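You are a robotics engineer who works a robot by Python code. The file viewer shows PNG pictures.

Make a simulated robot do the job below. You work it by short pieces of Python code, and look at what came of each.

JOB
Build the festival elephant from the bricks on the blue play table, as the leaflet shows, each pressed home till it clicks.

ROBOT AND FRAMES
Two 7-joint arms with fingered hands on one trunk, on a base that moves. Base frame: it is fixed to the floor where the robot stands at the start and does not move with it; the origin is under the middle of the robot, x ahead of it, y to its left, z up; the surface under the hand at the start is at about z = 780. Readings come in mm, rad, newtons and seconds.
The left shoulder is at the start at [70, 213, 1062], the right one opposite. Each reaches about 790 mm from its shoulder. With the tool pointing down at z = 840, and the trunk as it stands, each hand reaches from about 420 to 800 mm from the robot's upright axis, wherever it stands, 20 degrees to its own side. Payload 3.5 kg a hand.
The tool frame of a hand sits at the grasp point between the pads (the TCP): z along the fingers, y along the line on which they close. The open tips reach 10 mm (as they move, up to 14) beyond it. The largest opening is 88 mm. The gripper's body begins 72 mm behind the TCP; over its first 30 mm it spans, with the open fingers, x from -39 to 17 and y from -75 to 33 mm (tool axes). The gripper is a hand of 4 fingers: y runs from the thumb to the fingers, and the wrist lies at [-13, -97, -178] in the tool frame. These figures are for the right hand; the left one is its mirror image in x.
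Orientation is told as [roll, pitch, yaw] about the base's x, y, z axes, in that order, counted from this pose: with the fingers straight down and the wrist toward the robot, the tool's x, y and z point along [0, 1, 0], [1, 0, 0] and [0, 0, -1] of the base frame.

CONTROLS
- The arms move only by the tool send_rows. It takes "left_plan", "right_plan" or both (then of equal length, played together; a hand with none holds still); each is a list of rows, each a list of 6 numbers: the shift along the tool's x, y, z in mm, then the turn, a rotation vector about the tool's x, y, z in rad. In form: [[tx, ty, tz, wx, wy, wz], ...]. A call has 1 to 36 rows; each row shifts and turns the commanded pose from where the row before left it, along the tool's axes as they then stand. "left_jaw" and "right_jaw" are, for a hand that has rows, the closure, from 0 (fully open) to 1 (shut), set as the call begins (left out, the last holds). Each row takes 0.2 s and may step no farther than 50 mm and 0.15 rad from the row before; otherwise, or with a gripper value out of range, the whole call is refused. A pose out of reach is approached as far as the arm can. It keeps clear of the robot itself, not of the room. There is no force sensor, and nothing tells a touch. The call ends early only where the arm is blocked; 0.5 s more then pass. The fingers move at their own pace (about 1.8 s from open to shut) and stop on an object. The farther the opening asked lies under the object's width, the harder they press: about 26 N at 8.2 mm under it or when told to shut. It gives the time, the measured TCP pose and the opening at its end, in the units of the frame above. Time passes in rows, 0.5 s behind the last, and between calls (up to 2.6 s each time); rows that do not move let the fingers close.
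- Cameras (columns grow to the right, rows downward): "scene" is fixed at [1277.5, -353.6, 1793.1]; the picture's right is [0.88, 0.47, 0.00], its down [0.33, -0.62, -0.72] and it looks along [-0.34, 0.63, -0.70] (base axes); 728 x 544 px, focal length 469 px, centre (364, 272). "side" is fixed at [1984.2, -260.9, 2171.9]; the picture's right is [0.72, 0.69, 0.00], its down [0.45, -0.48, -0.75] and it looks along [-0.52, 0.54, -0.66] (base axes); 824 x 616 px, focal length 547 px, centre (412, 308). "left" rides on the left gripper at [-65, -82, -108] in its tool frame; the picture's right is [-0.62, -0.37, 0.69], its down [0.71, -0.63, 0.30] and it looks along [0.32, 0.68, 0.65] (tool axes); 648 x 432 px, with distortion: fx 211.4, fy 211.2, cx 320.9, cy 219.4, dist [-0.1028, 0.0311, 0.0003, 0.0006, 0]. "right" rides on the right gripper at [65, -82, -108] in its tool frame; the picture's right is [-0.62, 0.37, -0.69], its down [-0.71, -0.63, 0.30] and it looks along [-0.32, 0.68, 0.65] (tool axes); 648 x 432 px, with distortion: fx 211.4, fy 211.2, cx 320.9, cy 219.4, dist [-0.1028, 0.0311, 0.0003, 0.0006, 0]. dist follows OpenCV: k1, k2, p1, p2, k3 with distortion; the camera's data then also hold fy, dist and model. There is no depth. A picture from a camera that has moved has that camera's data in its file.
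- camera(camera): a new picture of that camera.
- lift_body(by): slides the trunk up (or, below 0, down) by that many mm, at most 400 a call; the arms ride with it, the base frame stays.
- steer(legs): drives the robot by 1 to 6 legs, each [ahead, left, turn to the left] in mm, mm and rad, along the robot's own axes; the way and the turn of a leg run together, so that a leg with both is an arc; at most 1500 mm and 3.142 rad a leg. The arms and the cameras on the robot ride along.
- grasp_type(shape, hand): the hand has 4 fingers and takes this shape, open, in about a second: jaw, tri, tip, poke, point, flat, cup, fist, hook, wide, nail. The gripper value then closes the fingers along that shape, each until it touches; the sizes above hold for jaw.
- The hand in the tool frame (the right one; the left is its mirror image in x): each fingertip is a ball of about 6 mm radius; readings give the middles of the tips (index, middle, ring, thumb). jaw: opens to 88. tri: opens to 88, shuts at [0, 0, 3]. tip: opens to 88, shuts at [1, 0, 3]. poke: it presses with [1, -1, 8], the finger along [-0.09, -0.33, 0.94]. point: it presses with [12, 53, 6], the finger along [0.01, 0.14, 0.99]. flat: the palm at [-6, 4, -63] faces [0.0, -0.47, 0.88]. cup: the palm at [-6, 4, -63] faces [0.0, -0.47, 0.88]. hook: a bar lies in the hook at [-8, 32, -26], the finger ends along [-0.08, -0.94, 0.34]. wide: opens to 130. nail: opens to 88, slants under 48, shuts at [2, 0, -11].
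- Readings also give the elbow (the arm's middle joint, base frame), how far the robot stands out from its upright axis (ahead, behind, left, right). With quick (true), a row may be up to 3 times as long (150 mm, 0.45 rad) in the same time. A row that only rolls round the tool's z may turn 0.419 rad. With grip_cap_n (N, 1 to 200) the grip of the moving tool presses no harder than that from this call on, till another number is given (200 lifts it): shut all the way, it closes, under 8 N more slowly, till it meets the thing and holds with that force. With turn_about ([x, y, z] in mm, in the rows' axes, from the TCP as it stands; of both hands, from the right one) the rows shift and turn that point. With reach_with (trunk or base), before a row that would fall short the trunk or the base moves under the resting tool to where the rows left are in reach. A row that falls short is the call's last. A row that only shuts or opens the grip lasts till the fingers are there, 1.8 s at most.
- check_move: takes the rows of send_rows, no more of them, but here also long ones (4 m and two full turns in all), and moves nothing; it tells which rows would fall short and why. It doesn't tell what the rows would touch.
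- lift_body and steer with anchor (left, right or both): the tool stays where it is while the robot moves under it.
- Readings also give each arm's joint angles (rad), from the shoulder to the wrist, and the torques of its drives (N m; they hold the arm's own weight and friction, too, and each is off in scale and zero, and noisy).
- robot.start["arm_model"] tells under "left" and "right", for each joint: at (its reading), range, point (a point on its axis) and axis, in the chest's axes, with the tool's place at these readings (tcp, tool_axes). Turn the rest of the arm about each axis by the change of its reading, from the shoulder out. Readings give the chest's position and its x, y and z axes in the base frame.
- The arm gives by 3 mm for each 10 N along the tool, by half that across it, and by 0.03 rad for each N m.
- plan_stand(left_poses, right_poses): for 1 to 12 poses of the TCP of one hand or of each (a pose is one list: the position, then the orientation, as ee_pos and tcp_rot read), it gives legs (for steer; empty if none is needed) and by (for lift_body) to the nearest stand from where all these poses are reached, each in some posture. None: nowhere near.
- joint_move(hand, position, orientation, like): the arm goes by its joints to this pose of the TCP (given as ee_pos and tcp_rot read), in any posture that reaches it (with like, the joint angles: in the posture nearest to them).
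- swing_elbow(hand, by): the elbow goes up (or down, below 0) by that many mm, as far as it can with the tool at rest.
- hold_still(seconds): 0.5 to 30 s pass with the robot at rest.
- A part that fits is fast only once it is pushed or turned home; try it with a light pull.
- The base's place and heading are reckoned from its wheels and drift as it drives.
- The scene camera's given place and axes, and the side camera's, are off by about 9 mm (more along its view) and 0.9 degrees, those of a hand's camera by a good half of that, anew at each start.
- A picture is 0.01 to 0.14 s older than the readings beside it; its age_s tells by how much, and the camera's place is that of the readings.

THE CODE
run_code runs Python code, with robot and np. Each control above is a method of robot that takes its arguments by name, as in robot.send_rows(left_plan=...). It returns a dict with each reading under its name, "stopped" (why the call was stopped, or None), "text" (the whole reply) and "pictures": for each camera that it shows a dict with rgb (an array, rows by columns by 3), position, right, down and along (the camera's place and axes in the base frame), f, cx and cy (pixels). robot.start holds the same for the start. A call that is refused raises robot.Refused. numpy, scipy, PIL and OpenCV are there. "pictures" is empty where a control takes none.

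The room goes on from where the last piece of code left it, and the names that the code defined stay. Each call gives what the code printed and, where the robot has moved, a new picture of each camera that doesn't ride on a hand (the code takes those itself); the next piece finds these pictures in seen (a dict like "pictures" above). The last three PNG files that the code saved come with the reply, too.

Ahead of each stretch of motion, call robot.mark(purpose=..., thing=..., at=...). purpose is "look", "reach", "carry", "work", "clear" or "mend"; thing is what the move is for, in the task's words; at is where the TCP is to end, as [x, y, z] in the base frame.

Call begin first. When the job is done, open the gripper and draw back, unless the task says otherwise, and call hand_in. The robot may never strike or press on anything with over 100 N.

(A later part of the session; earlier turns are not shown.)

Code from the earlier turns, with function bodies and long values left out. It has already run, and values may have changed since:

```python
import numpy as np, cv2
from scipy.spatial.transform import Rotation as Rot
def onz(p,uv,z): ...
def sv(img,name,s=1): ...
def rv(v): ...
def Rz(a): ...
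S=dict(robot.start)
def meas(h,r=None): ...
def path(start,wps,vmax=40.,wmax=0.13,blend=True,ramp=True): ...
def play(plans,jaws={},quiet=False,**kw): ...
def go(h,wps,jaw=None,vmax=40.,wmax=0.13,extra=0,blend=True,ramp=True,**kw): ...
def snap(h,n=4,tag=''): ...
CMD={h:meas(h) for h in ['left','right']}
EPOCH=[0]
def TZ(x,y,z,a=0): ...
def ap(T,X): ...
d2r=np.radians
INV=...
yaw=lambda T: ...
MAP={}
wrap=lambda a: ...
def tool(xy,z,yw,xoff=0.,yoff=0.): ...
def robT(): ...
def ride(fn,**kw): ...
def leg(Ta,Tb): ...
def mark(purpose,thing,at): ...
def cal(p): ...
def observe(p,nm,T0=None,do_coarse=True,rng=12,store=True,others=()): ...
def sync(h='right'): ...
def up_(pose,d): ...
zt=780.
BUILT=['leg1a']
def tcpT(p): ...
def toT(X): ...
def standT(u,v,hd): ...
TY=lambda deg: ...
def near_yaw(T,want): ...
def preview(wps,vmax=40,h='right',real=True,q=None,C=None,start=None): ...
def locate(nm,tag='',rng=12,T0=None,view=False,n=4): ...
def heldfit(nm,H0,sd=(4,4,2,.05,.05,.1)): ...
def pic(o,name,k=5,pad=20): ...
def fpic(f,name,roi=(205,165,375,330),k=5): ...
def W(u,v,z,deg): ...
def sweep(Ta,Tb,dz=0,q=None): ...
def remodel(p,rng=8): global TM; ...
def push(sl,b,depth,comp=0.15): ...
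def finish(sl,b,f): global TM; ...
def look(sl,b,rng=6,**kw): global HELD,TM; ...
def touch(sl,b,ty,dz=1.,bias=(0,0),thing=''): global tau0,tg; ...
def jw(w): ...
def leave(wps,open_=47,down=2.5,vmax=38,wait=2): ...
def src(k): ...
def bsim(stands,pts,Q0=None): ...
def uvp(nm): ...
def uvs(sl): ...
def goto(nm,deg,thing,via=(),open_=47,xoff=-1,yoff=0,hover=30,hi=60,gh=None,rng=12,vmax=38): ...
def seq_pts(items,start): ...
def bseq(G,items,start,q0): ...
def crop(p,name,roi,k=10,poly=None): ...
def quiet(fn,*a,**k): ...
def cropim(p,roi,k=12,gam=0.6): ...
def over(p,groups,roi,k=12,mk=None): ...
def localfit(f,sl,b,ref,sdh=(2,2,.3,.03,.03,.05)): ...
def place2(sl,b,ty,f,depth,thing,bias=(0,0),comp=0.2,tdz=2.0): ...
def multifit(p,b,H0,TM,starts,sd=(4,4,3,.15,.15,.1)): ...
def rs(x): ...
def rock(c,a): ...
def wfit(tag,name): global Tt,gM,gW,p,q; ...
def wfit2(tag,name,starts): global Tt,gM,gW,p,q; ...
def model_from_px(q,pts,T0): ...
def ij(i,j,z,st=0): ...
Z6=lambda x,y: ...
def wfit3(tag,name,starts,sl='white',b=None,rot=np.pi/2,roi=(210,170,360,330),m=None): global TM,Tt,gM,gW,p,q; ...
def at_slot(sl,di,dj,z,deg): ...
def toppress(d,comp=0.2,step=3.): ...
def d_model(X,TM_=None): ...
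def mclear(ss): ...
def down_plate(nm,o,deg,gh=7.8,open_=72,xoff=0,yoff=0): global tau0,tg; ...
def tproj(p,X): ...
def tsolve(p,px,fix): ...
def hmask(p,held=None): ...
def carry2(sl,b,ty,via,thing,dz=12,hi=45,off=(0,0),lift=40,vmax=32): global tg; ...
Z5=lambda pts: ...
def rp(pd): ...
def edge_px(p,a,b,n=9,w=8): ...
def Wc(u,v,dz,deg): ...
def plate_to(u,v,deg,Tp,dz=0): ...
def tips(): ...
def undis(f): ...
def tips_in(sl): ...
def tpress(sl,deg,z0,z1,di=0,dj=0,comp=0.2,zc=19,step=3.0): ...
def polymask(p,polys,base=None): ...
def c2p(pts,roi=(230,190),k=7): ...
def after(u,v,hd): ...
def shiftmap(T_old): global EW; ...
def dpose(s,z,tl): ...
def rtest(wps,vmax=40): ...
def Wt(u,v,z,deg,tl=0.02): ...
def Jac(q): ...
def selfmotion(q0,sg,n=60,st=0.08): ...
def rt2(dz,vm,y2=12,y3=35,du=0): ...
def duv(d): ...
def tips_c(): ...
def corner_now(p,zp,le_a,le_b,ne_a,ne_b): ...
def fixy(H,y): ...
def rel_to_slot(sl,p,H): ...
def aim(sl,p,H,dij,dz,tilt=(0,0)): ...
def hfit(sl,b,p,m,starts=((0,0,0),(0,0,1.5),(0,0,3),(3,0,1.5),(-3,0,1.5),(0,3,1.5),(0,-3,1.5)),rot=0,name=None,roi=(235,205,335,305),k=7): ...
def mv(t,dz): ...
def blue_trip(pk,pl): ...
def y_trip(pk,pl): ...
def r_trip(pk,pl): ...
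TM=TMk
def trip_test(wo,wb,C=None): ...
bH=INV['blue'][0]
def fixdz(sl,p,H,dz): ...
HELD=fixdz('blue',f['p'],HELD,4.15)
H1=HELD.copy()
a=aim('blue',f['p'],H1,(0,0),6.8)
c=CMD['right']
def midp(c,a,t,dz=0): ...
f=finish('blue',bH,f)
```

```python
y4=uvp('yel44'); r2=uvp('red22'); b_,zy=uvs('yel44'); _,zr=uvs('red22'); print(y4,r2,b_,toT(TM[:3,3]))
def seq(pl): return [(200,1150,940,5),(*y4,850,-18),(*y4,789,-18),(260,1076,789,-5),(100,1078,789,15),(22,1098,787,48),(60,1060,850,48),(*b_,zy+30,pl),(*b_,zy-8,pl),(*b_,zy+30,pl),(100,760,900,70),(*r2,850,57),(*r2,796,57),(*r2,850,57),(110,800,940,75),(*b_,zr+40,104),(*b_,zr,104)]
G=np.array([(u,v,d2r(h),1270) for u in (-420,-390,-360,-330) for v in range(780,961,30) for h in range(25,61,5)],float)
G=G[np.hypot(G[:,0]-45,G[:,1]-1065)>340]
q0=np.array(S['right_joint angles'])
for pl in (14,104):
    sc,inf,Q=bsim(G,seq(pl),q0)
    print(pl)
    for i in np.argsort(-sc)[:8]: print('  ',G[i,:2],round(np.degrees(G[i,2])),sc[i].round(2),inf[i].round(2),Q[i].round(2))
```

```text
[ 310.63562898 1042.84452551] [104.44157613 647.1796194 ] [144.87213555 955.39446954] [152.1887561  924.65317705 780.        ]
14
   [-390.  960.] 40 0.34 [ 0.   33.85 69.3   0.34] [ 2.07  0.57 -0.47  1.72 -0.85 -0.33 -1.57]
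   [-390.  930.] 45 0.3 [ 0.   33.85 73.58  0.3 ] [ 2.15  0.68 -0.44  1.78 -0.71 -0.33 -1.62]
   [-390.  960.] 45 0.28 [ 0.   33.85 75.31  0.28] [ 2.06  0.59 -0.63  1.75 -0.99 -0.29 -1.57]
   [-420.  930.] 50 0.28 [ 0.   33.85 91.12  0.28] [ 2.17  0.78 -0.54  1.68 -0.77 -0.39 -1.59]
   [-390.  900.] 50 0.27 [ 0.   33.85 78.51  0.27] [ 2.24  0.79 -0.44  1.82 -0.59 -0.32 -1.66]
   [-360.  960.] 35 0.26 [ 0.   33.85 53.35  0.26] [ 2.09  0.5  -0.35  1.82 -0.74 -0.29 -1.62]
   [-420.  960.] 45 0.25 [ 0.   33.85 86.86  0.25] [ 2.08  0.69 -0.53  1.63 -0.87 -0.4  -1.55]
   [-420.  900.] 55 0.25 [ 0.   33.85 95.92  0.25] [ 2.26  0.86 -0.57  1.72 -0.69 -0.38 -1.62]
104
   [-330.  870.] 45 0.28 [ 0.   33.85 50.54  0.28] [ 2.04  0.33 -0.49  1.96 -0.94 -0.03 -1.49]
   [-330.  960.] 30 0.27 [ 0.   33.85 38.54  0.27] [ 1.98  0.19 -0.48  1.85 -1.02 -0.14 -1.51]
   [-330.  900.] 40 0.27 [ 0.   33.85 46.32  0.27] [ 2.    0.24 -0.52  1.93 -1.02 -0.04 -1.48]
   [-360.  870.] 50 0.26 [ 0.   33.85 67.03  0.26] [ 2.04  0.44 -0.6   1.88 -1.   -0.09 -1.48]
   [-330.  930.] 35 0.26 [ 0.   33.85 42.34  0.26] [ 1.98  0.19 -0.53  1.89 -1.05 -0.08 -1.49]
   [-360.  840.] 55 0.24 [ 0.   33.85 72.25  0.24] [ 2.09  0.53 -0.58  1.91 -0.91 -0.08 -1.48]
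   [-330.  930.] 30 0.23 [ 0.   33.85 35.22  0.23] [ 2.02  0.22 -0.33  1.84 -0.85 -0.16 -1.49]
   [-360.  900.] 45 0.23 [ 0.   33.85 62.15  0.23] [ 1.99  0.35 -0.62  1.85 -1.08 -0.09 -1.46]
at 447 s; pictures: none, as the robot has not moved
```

```python
c=CMD['right']
mark('clear','blue 2x2 brick',c[0]+[0,0,45])
play({'right':[up_(c,-2.5),up_(c,-4.2)]})
c=CMD['right']
leave([up_(c,30),(c[0]+duv(np.array([25,-10]))+[0,0,55],c[1])],open_=47,down=0,vmax=24,wait=3)
p=snap('right'); om=remodel(p,rng=5); print(toT(TM[:3,3]))
TMk=TM.copy(); TM=om['G']['T']; hfit('blue',INV['blue'][0],p,hmask(p),starts=((0,0,0),(0,0,2))); TM=TMk
oy=observe(p,'yel44',rng=15,store=False); print(oy['rms'],toT(oy['G']['T'][:3,3]))
if oy['rms']<8: Ty=oy['G']['T']; MAP['yel44']=TZ(*Ty[:2,3],zt,yaw(Ty))
sweep(robT(),standT(-385,930,d2r(44)))
mark('reach','yellow 4x4 plate',W(*uvp('yel44'),789,-18)[0])
r=ride(robot.steer,legs=[leg(robT(),standT(-385,930,d2r(44)))]); EPOCH[0]+=1; sync()
print(r['stopped'], toT(robT()[:3,3]), np.degrees(yaw(robT())-TY(0)), toT(meas('right')[0]), S['right_joint angles'], S['chest position'])
p=snap('right'); sv(p['rgb'],'n70.png',2)
```

```text
right t 447.4 pos [326.6 668.1 903.5] rpy [-0.015 -0.021  0.559] err [ 1.4 -0.2  1.6] [-0.002  0.001  0.004] w 23.7 stop None
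right t 450.5 pos [352.4 667.2 958.1] rpy [-0.017 -0.019  0.56 ] err [0.3 0.1 1.2] [-0.005  0.001  0.005] w 47.1 stop None
model (341.82 640.59 782.08) yaw -57.78 pitch -0.04 roll -0.17 rms 4.8
[151.4424215  922.91043443 780.        ]
(0, 0, 0) -> [ 0.25  0.11 -0.74] [-0.47 -0.16 -0.11] rms 3.98 last 0.01
(0, 0, 2) -> [ 0.23  0.1  -0.71] [-0.47 -0.13 -0.11] rms 3.98 last 0.01
243 yel44 (454.62 804.75 780.55) yaw 0.67 pitch 0.19 roll -0.01 rms 6.3 last 0.01
6.33131941033089 [ 311.98951034 1040.79778974  780.54938752]
sweep (leaflet, column u, leg) [(302, -355, 583), (344, -348, 556), (375, -341, 530), (394, -335, 507), (416, -329, 486), (441, -324, 467), (465, -319, 451)] legs [1.7107e+02 1.4703e+02 8.0000e-02]
None [-389.40518473  927.80827145    0.        ] 44.15236455425978 [ 177.19142201 1209.83125852  957.5       ] [1.862, 0.264, 0.747, 1.468, 0.937, 0.311, 0.108] [-170.5, 473.1, 1267.8]
at 453 s; pictures: scene, side, n70.png
```

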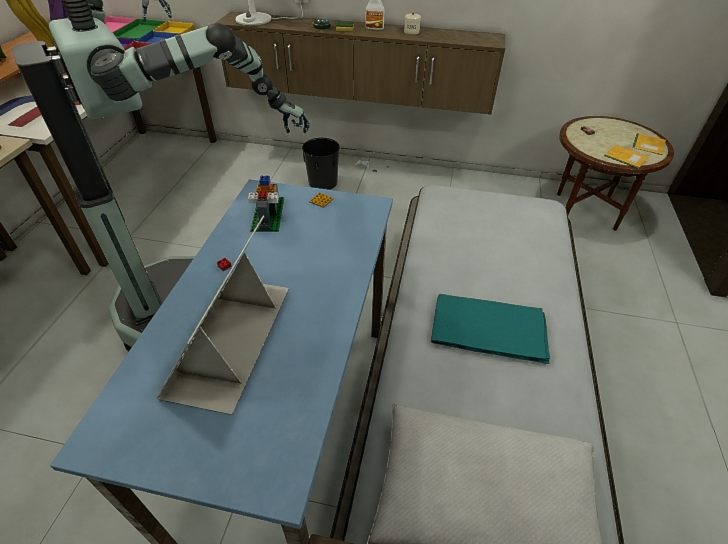

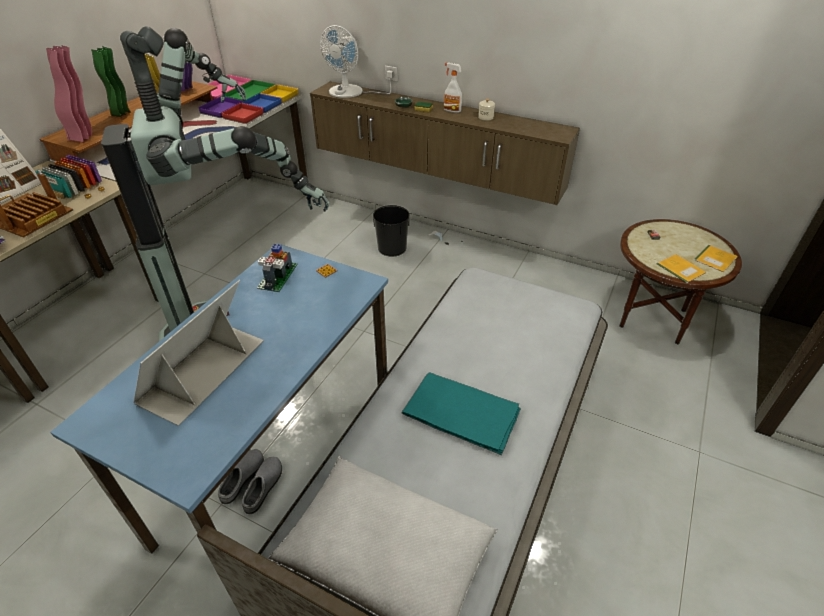

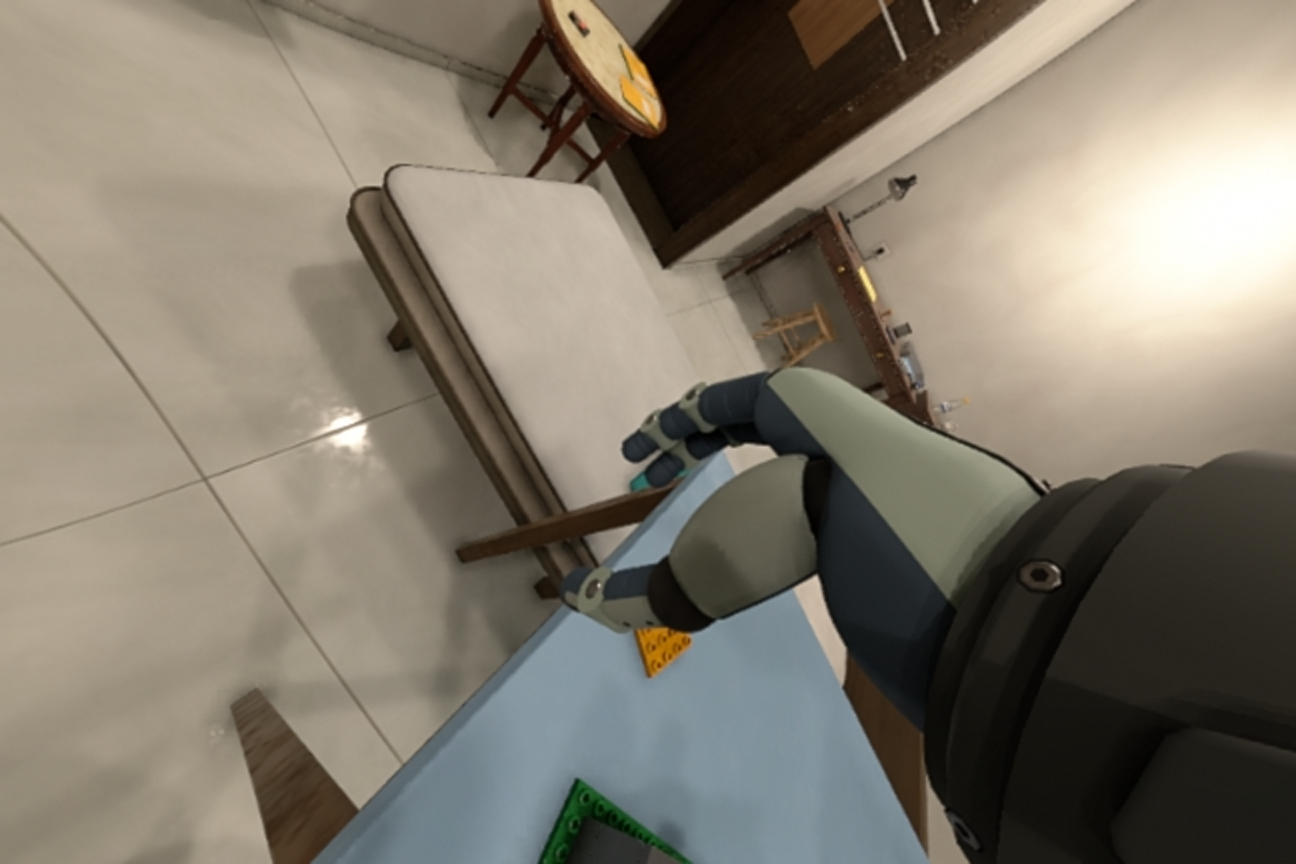

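```python
y4=uvp('yel44')
ss=preview([W(265,1110,885,-5),W(*y4,845,-18),W(*y4,789,-18),W(260,1076,789,-5),W(100,1078,789,15),W(22,1098,787,48),W(60,1060,850,48)]); print(mclear(ss))
o=goto('yel44',-18,'yellow 4x4 plate',via=[W(265,1110,885,-5)],open_=78,xoff=0,gh=9,hover=26,hi=52,rng=20)
if o is not None:
    pic(o,'n71.png',k=5); print(toT(o['T'][:3,3]), np.degrees(yaw(o['T'])-TY(0)))
    sv(o['p']['rgb'],'n71_full.png',2)
```

```text
rows 21 e 0 leaf 375 self 74 q [ 1.84  0.26  0.02  2.09 -0.17  0.87 -0.43] q4max 2.09 worst leaf (242, 15) lowest arm z 925
every row is in reach
[190, 162, 139, 122, 111, 103, 89, 67, 51, 41, 26, 25, 32, 40, 48, 58, 69, 79, 69, 58, 56]
rows 8 e 0 leaf 376 self 78 q [1.42 0.4  0.65 0.85 0.82 0.17 0.24] q4max 1.44 worst leaf (330, 15) lowest arm z 953
every row is in reach
right t 455.7 pos [455.4 806.4 814.8] rpy [0.    0.003 0.018] err [ 0.8  1.6 -0.2] [-0.     0.003  0.006] w 78.9 stop None
[1.431, 0.396, 0.62, 0.864, 0.806, 0.161, 0.262]
245 yel44 (453.90 803.77 780.84) yaw 0.74 pitch 0.28 roll -0.15 rms 7.2 last 0.01
  in tool (-2.60 -1.44 33.96) yaw 90.29 pitch -0.11 roll 179.85
[ 310.98751612 1040.10820755  780.84122591] -18.475929680569248
at 456 s; pictures: scene, side, n71.png, n71_full.png
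```

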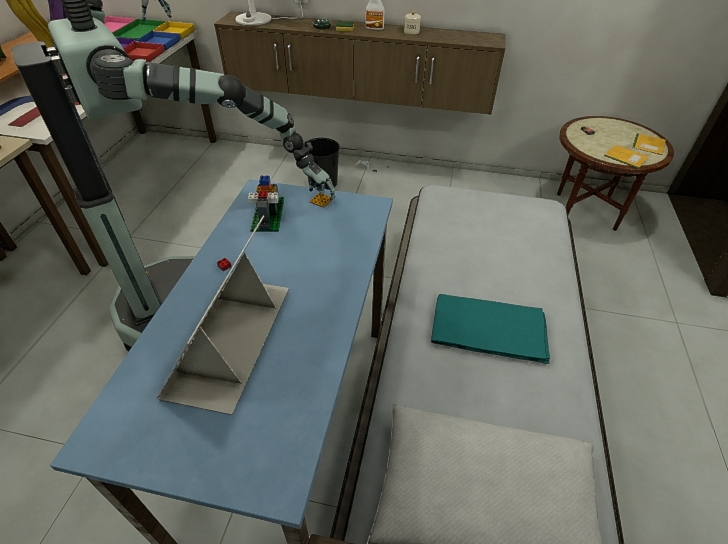

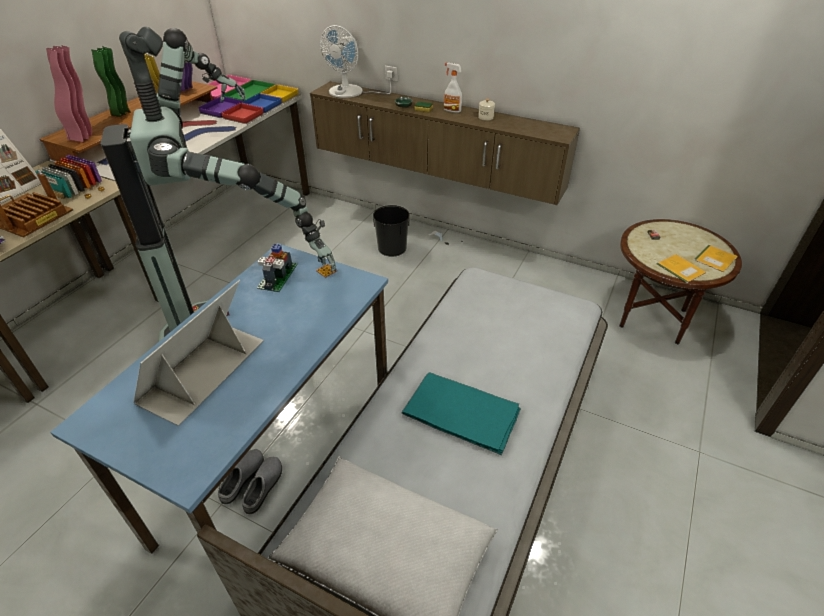

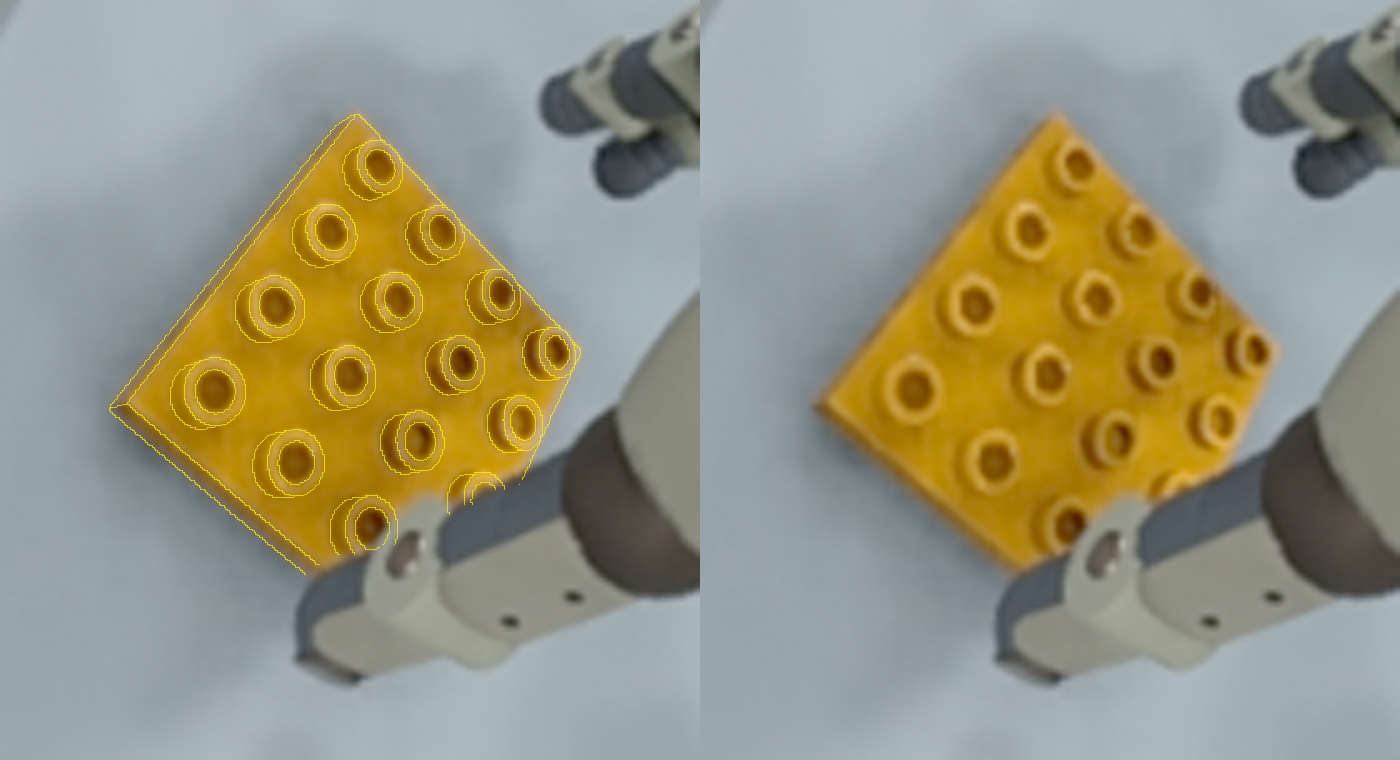

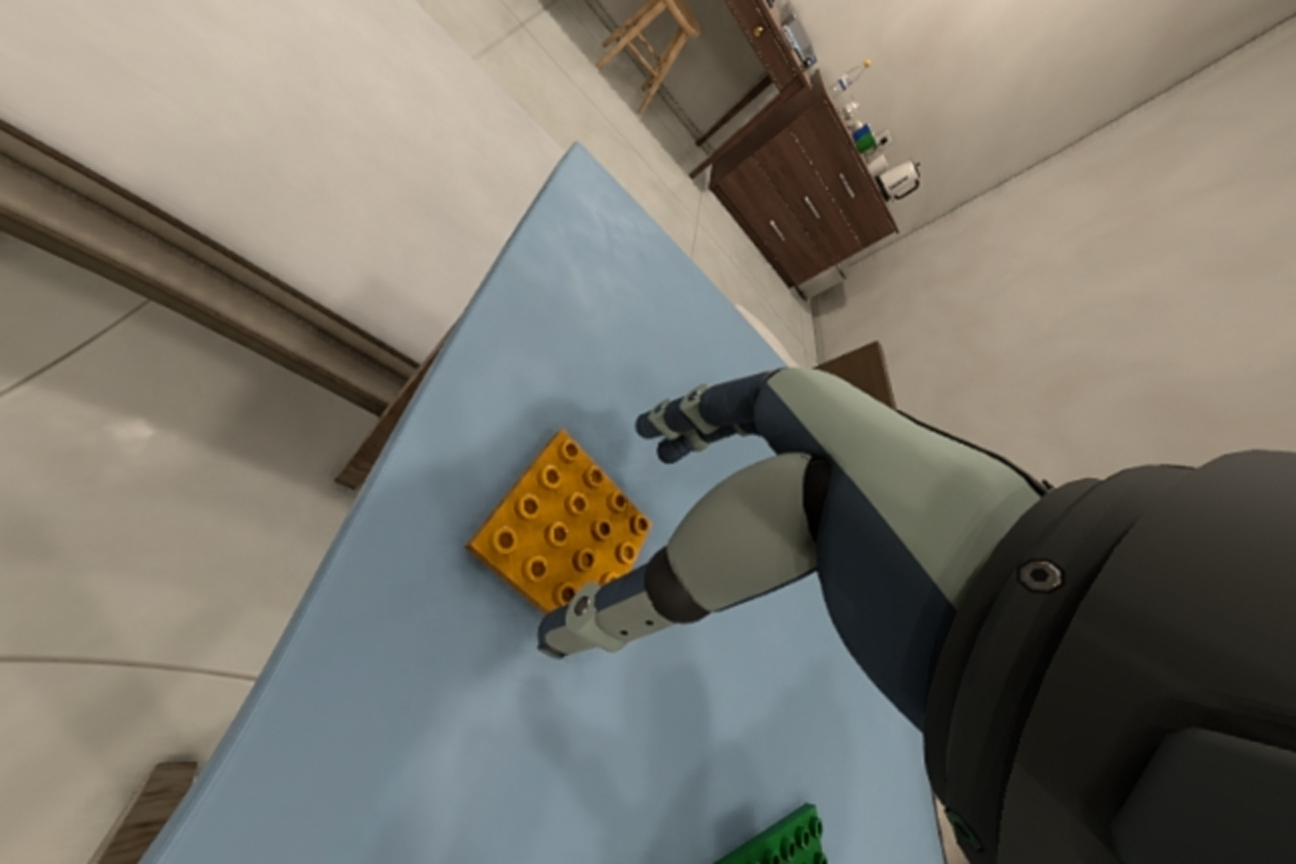

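```python
p=o['p']; q=cal(p); Tp=o['T']; zt_loc=Tp[2,3]
im=p['rgb'].astype(float)
le=edge_px(p,(200,205),(130,340),n=6,w=5)
print(toT(onz(q,le,zt_loc-1))[:,:2].round(1).tolist())
print('green corner',toT(onz(q,np.array([[812/2,803/2]]),zt_loc+6.3)).round(1), 'by map',toT(ap(TM,np.array([[-94.8,47.4,6.3],[-94.8,-47.4,6.3]]))).round(1).tolist())
sync()
g=tool(Tp[:2,3],zt_loc+9.9,near_yaw(Tp,TY(-18))); g=(g[0],g[1]@rv(np.array([0.008,0,0])))
mark('reach','yellow 4x4 plate',g[0])
go('right',[up_(g,13),up_(g,4),g],jaw=jw(73),vmax=9)
print(S['right_fingertips'])
o=locate('yel44',rng=5,T0=Tp)
pic(o,'n72.png',k=5)
```

```text
[[326.3, 1116.7], [304.9, 1116.5], [286.3, 1116.3], [270.0, 1116.4], [255.6, 1116.4], [243.0, 1116.5]]
green corner [219.4 844.6 787.1] by map [[176.3, 1025.9, 786.3], [83.9, 1004.6, 786.3]]
right t 457.0 pos [454.4 802.5 791.9] rpy [0.    0.002 0.01 ] err [ 0.5 -1.3  1.2] [ 0.    -0.006 -0.003] w 74.8 stop None
[[7.2, 42.9, 2.7], [-8.6, 42.2, 3.4], [-22.0, -6.2, -45.5], [-0.2, -44.0, 3.1]]
246 yel44 (454.20 802.89 781.57) yaw 0.84 pitch -0.02 roll -0.04 rms 6.0 last 0.02
  in tool (0.40 -0.18 10.33) yaw 89.73 pitch 0.13 roll 179.96
at 457 s; pictures: scene, side, n72.png
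```

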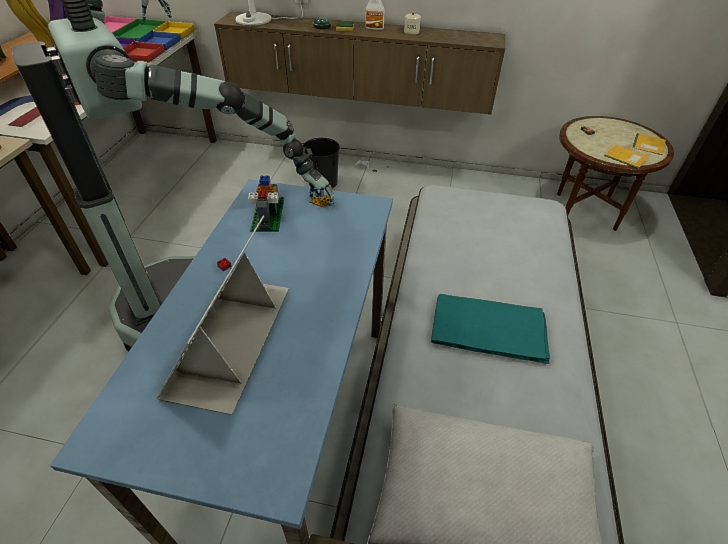

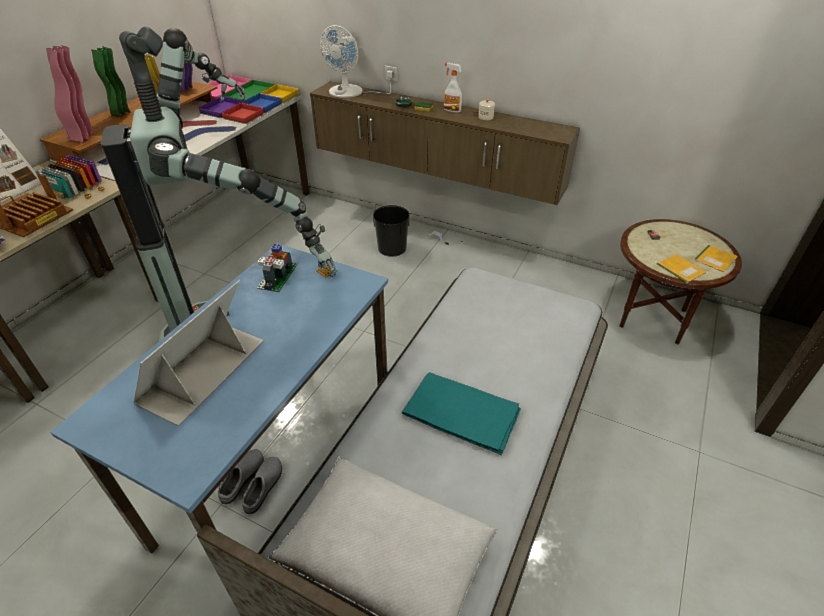

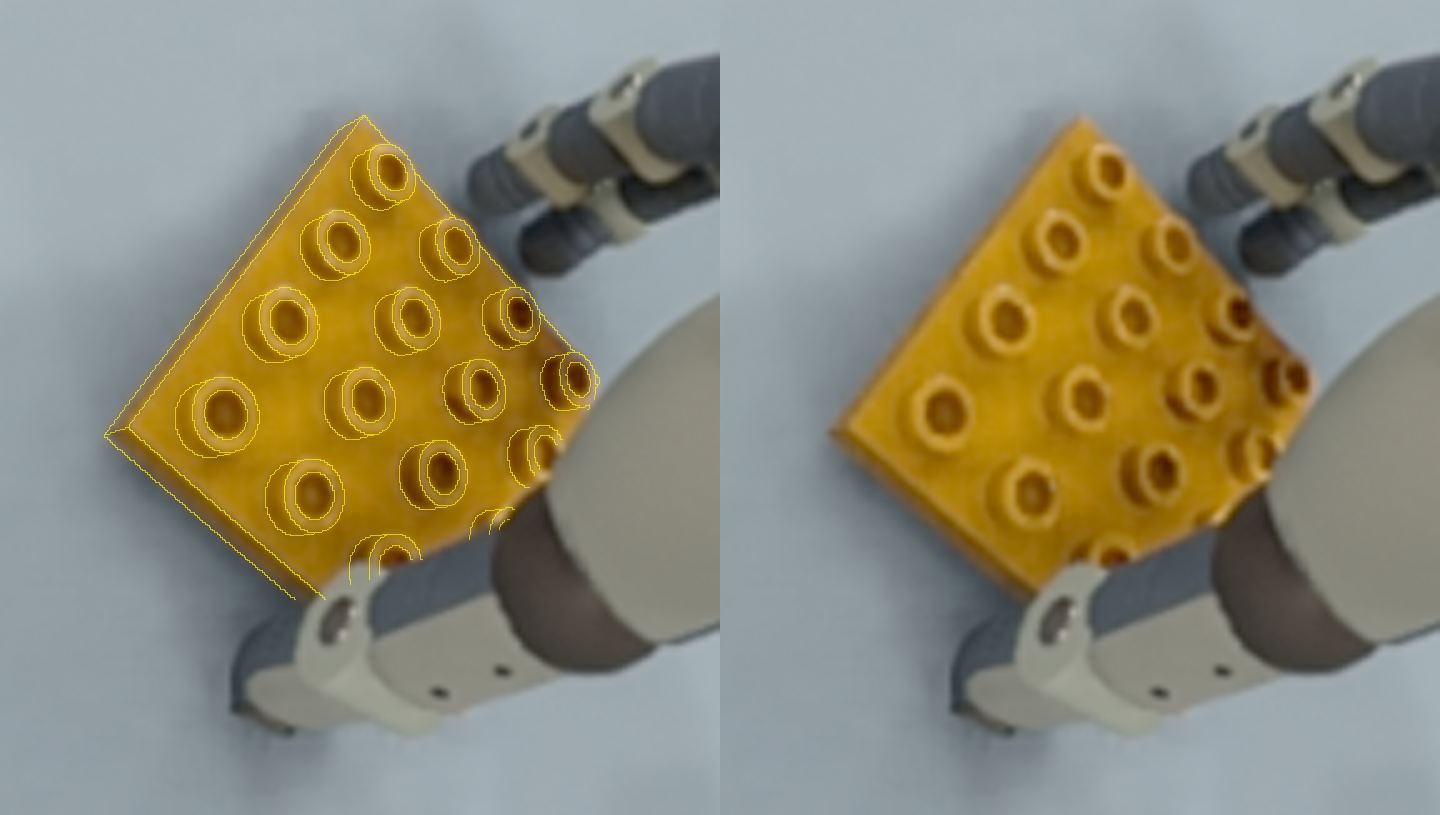

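```python
c=CMD['right']; z0=c[0][2]-0.8
c1=(np.r_[c[0][:2],z0],c[1])
wps=[Wt(272,1073,z0,-7,0.008),Wt(170,1077,z0-0.3,0,0.008),Wt(72,1079,z0-0.6,24,0.008)]
print(rtest(wps,26))
mark('work','yellow 4x4 plate: slide to the corner',W(22,1096,787,48)[0])
P=[c1,c1,c1]+path(c1,wps,24)
play({'right':P},{'right':jw(60.2)})
print(S['right_fingertips'],S['right_width'])
HELD,oh=heldfit('yel44',o['tool'])
p=oh['p']; q=cal(p); Tpl=tcpT(p)@HELD; print(toT(Tpl[:3,3]))
pic(oh,'n73.png',k=4); sv(p['rgb'],'n73_full.png',2)
```

```text
('every row is in reach', 'sim e 0 self 83', [1.55, 0.3, 0.49, 1.8, 0.64, 0.86, 0.24])
right t 461.0 pos [215.1 760.7 788.9] rpy [-0.001 -0.001  0.751] err [-0.3 -1.1 -0.4] [ 0.005 -0.007 -0.003] w 60.5 stop None
[[7.4, 35.0, 3.1], [-6.8, 36.4, 3.2], [-21.3, -6.4, -47.7], [0.1, -37.3, 2.2]] 60.5
held (-0.02 -0.19 9.36) yaw 89.63 pitch -0.26 roll -179.86 rms 7.3 [0.14 0.04 0.14]
[  71.15955635 1077.9355138   779.53593041]
at 461 s; pictures: scene, side, n73.png, n73_full.png
```

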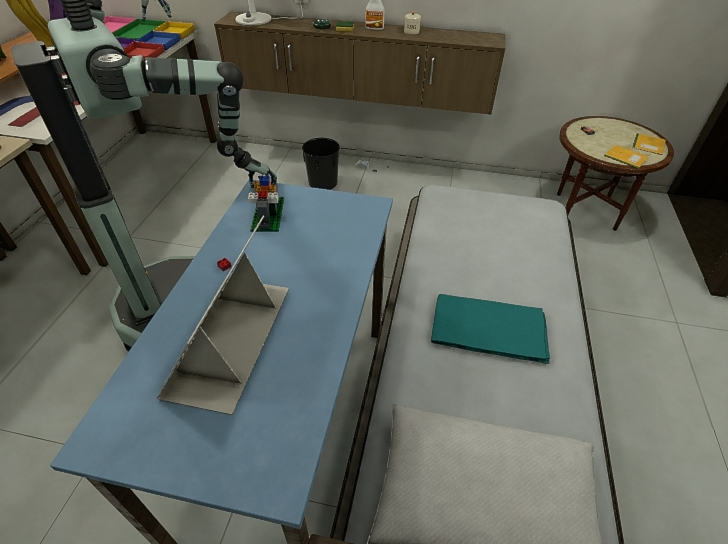

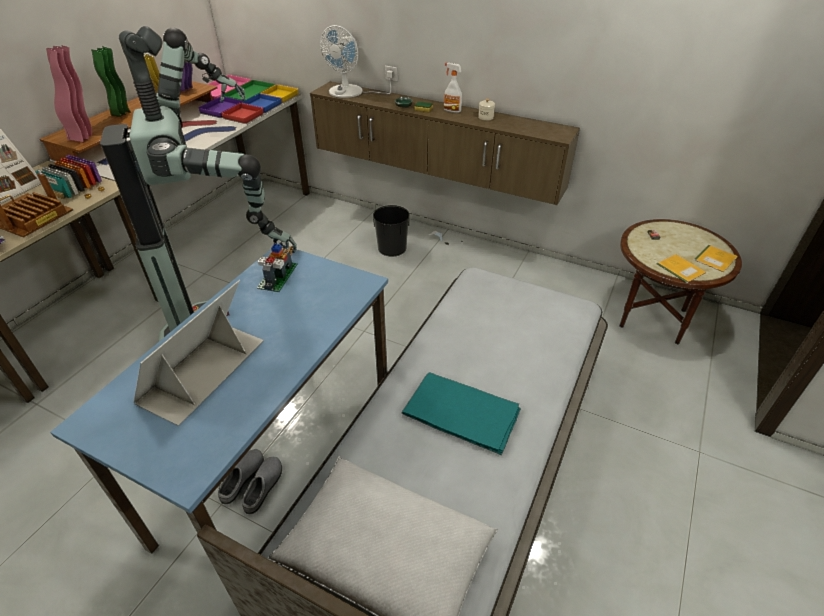

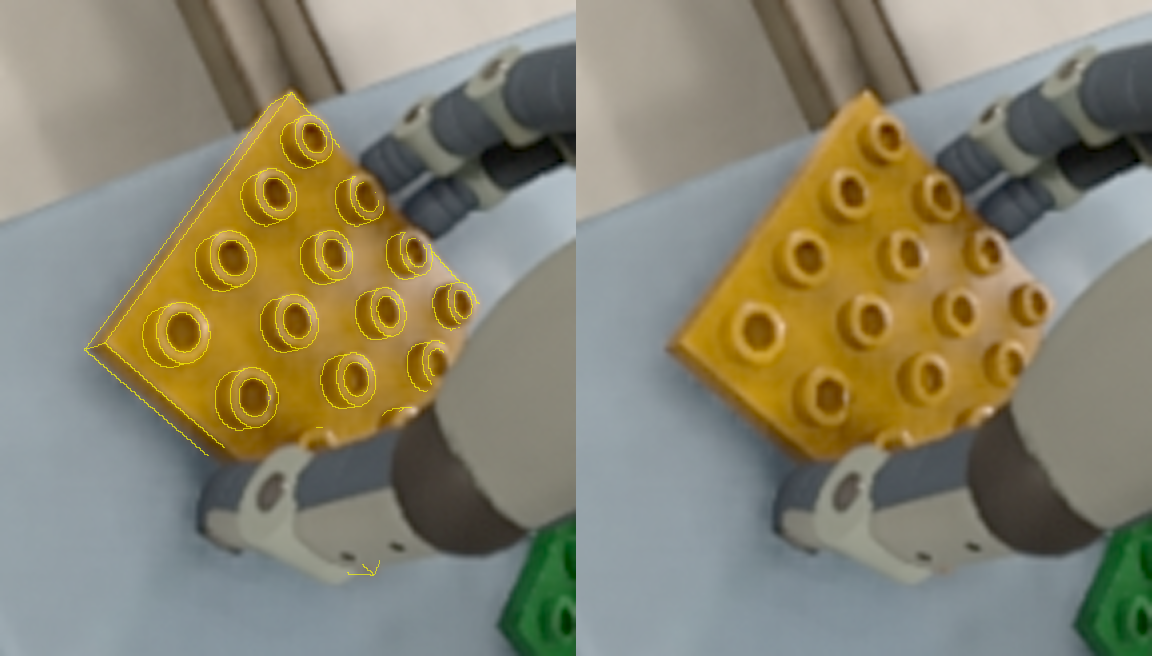

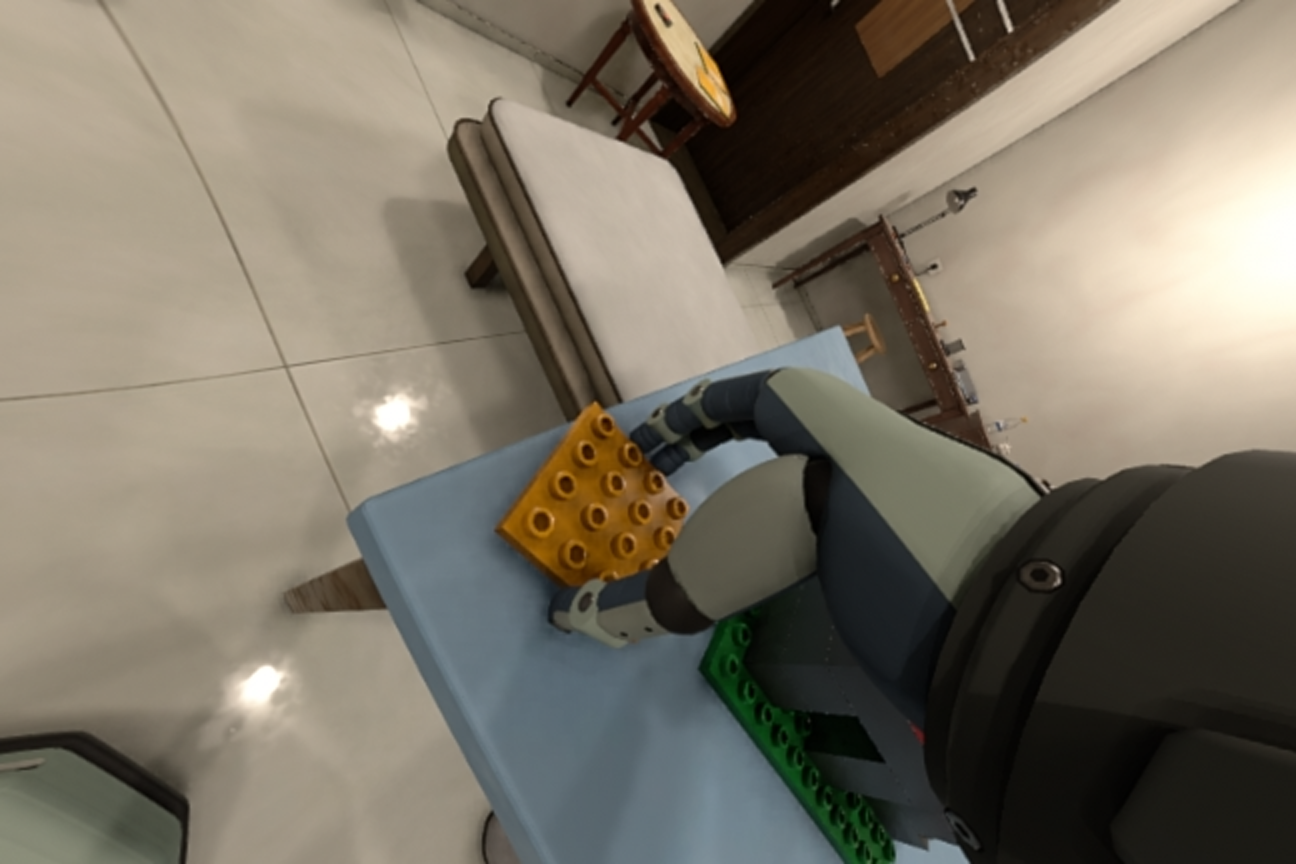

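```python
zt_loc=Tpl[2,3]
le=edge_px(p,(192,246),(270,217.5),n=6,w=5); print(toT(onz(q,le,zt_loc-0.8))[:,:2].round(1).tolist())
lo_=edge_px(p,(178,272),(243,400),n=6,w=5); print(toT(onz(q,lo_,zt_loc-25))[:,:2].round(1).tolist())
im=p['rgb'].astype(float).mean(2); pts_=[]
for y in (275,300,325,350,375):
    x0=int(183+(y-275)*0.53); row=im[y,x0:x0+24]; print(y,x0,row.round().astype(int).tolist())
T_old=TM.copy(); om=remodel(p,rng=10); print(toT(T_old[:3,3]),toT(TM[:3,3]))
```

```text
[[7.3, 1116.0], [16.0, 1116.0], [25.6, 1116.1], [36.3, 1116.0], [48.3, 1116.1], [62.0, 1116.2]]
[[1.4, 1106.8], [1.2, 1089.7], [1.3, 1072.4], [1.3, 1054.8], [1.2, 1036.8], [1.1, 1018.2]]
275 183 [96, 94, 95, 95, 94, 93, 95, 106, 114, 116, 121, 125, 123, 125, 123, 122, 122, 122, 120, 120, 120, 120, 120, 120]
300 196 [96, 97, 97, 96, 98, 98, 105, 115, 116, 119, 124, 123, 125, 125, 123, 120, 120, 120, 119, 119, 120, 118, 119, 118]
325 209 [97, 97, 96, 95, 95, 98, 107, 112, 117, 124, 125, 124, 125, 122, 121, 118, 118, 117, 117, 117, 116, 117, 117, 116]
350 222 [99, 99, 99, 97, 95, 97, 106, 111, 115, 123, 125, 127, 126, 125, 123, 122, 123, 122, 122, 122, 121, 121, 121, 120]
375 236 [100, 100, 98, 97, 97, 105, 112, 114, 119, 122, 121, 122, 118, 114, 112, 111, 110, 109, 109, 109, 109, 109, 109, 109]
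model (339.53 639.67 779.22) yaw -57.73 pitch 0.03 roll -0.05 rms 3.5
[151.4424215  922.91043443 780.        ] [148.97295952 922.79523986 780.        ]
at 461 s; pictures: none, as the robot has not moved
```

```python
CORN=np.array([-0.6,1116.5]); shiftM=TM[:2,3]-T_old[:2,3]
pl_uv=toT(Tpl[:3,3])[:2]; c=CMD['right']
d=np.array([16.2,1100.2])-pl_uv
cy=np.degrees(wrap(np.arctan2(c[1][1,1],c[1][0,1])-TY(0)))
e=(c[0]+duv(d),Rz(d2r(50-cy))@c[1])
P=[midp(c,e,t) for t in (0.12,0.33,0.55,0.76,0.92,1.0)]
play({'right':P})
HELD,oh=heldfit('yel44',HELD)
p=oh['p']; q=cal(p); Tpl=tcpT(p)@HELD; zt_loc=Tpl[2,3]
X=toT(Tpl[:3,3]); print('plate a,b',X[0]-CORN[0],CORN[1]-X[1],X[2]); tips_c()
sv(cropim(p,(225,180,385,370),k=5),'n74.png')
```

```text
right t 463.3 pos [156.  762.7 788.6] rpy [-0.004  0.002  1.2  ] err [-0.2 -2.1 -0.7] [ 0.004 -0.006 -0.008] w 60.2 stop None
held (-0.32 0.14 9.10) yaw 89.15 pitch 0.59 roll 179.93 rms 6.7 [0.09 0.07 0.11]
plate a,b 17.114595091082876 17.26162829667328 779.5004750290102
tips a,b,h [[33.9, -14.3, 5.9], [45.6, -6.1, 5.9], [-8.8, 47.1, 7.6]] 60.2
at 463 s; pictures: scene, side, n74.png
```

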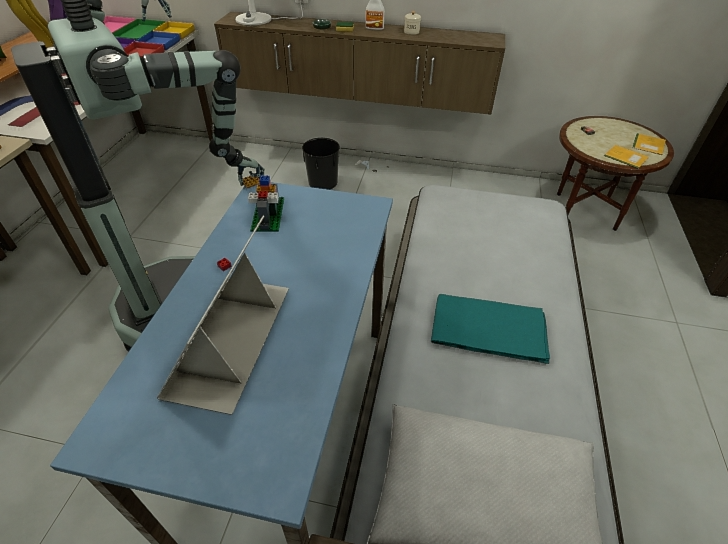

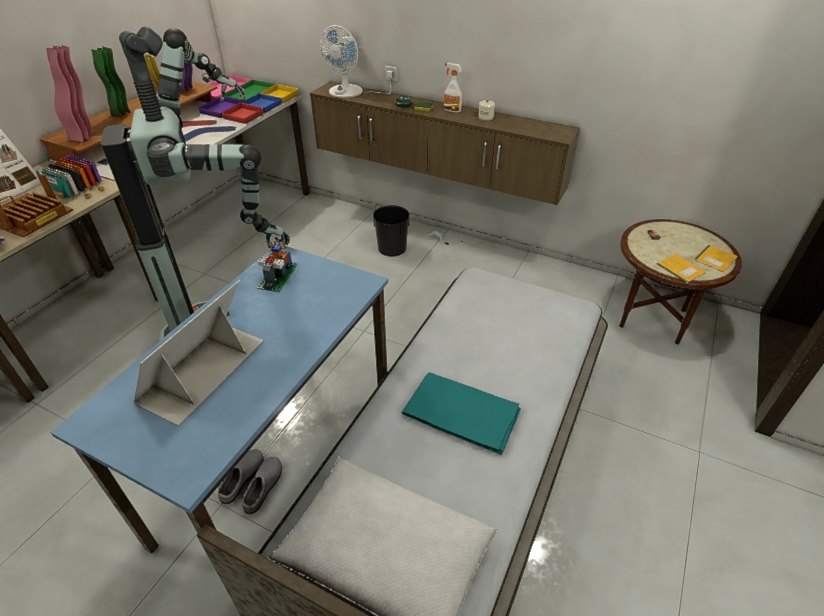

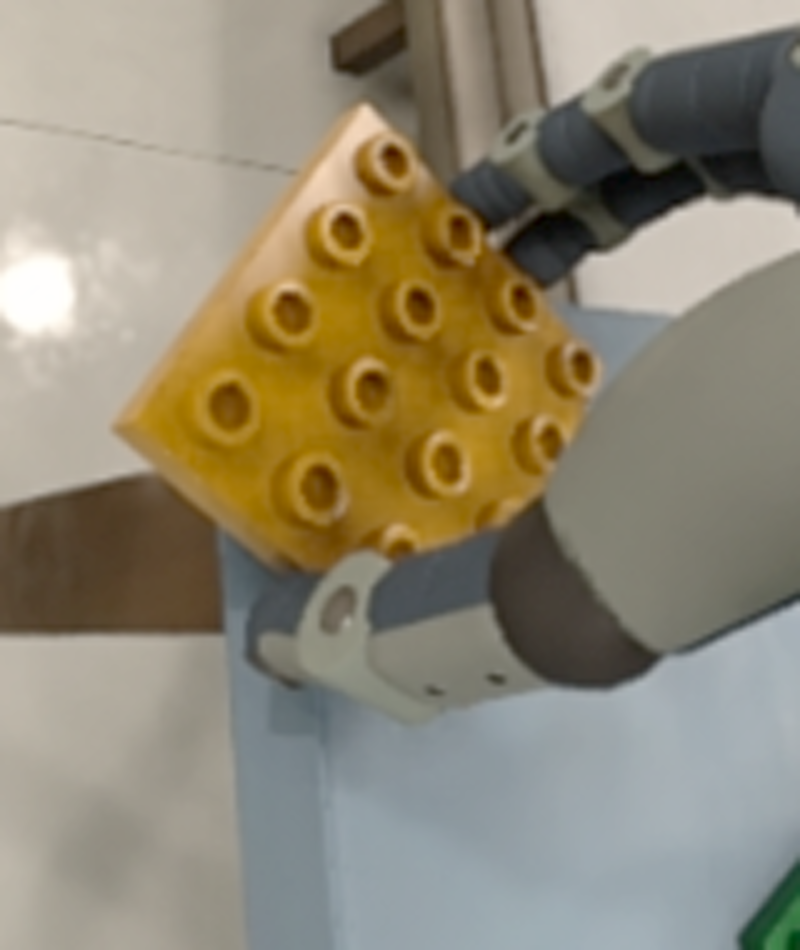

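```python
CORN=corner_now(p,zt_loc,(343,242.2),(355,243.2),(270.5,315),(274,365)); print(CORN); tips_c()
c=CMD['right']; xv=c[1][:,0]
a2=(c[0]+xv*0.5+np.array([0,0,-2.0]),c[1]@rv(np.array([-0.012,0,0])))
mark('reach','yellow 4x4 plate',a2[0])
play({'right':[c,c,a2]},{'right':jw(68.5)})
H0=HELD.copy(); H0[2,3]-=2
HELD,oh=heldfit('yel44',H0)
print(S['right_fingertips'])
```

```text
[1116.3 1116.1 1116.1 1116.7] [2. 2. 2. 2.]
[1.24164248e-01 1.11663642e+03]
tips a,b,h [[33.1, -14.2, 5.9], [44.8, -6.0, 5.9], [-9.5, 47.2, 7.6]] 60.2
right t 465.2 pos [154.4 764.6 786.4] rpy [ 0.    -0.011  1.206] err [-1.3 -0.3 -0.9] [ 0.007 -0.002 -0.002] w 67.7 stop None
held (-1.07 -0.43 6.65) yaw 89.51 pitch -0.06 roll 179.71 rms 7.1 [0.09 0.07 0.11]
[[7.0, 41.0, 3.3], [-6.9, 41.2, 3.1], [-20.8, -5.6, -45.6], [0.1, -42.2, 1.6]]
at 465 s; pictures: scene, side
```

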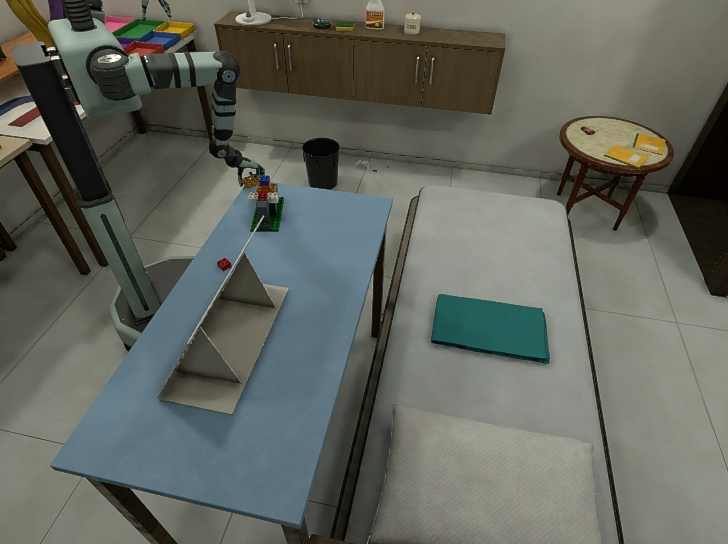

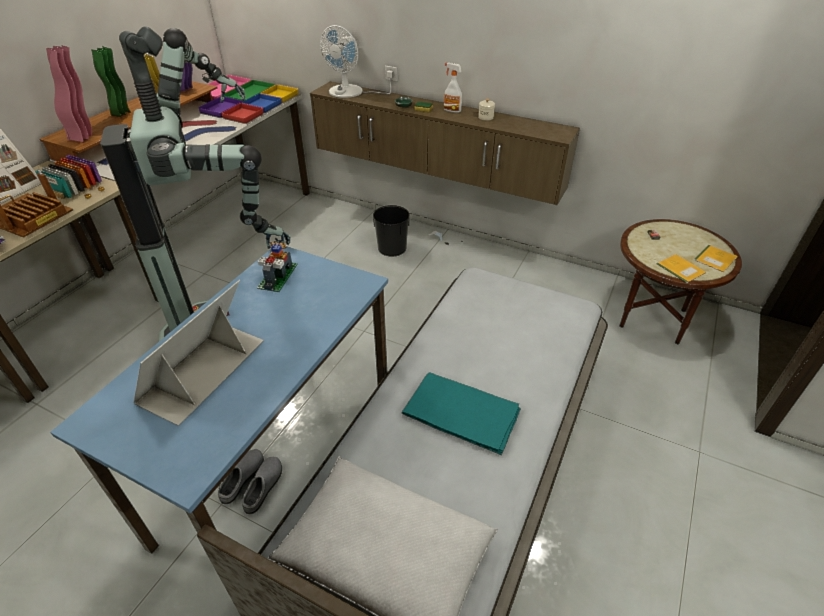

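```python
c=up_(CMD['right'],0.4)
play({'right':[c,c,c]},{'right':jw(56.5)},grip_cap_n=10)
HELD,oh=heldfit('yel44',HELD)
print(S['right_fingertips'],S['right_width'])
if 5.3<HELD[2,3]<8.0:
    sync(); w1=up_(CMD['right'],9); w2=W(45,1076,812,44)
    mark('carry','yellow 4x4 plate',w2[0])
    go('right',[w1,w2],vmax=15)
    print(S['right_fingertips'],S['right_width'])
    HELD,oh=heldfit('yel44',HELD)
pic(oh,'n75.png',k=4)
```

```text
right t 466.5 pos [154.6 764.4 786.4] rpy [ 0.    -0.011  1.206] err [-1.1 -0.5 -1.3] [ 0.007 -0.002 -0.002] w 57.9 stop None
held (-0.68 1.73 6.40) yaw 89.58 pitch -0.21 roll 179.75 rms 6.5 [0.09 0.08 0.11]
[[7.6, 35.8, 2.4], [-7.0, 35.6, 2.4], [-21.4, -5.5, -50.6], [0.0, -35.6, 1.8]] 57.9
right t 468.0 pos [192.3 750.9 811.6] rpy [-0.006  0.002  1.099] err [ 1.4  0.8 -0.4] [-0.004 -0.004 -0.004] w 59.1 stop None
[[7.6, 35.8, 2.4], [-7.0, 35.6, 2.4], [-20.5, -4.6, -54.5], [0.2, -35.8, 2.3]] 59.1
held (-0.49 1.23 6.12) yaw 89.67 pitch 0.24 roll -179.59 rms 6.6 [0.11 0.07 0.12]
at 468 s; pictures: scene, side, n75.png
```

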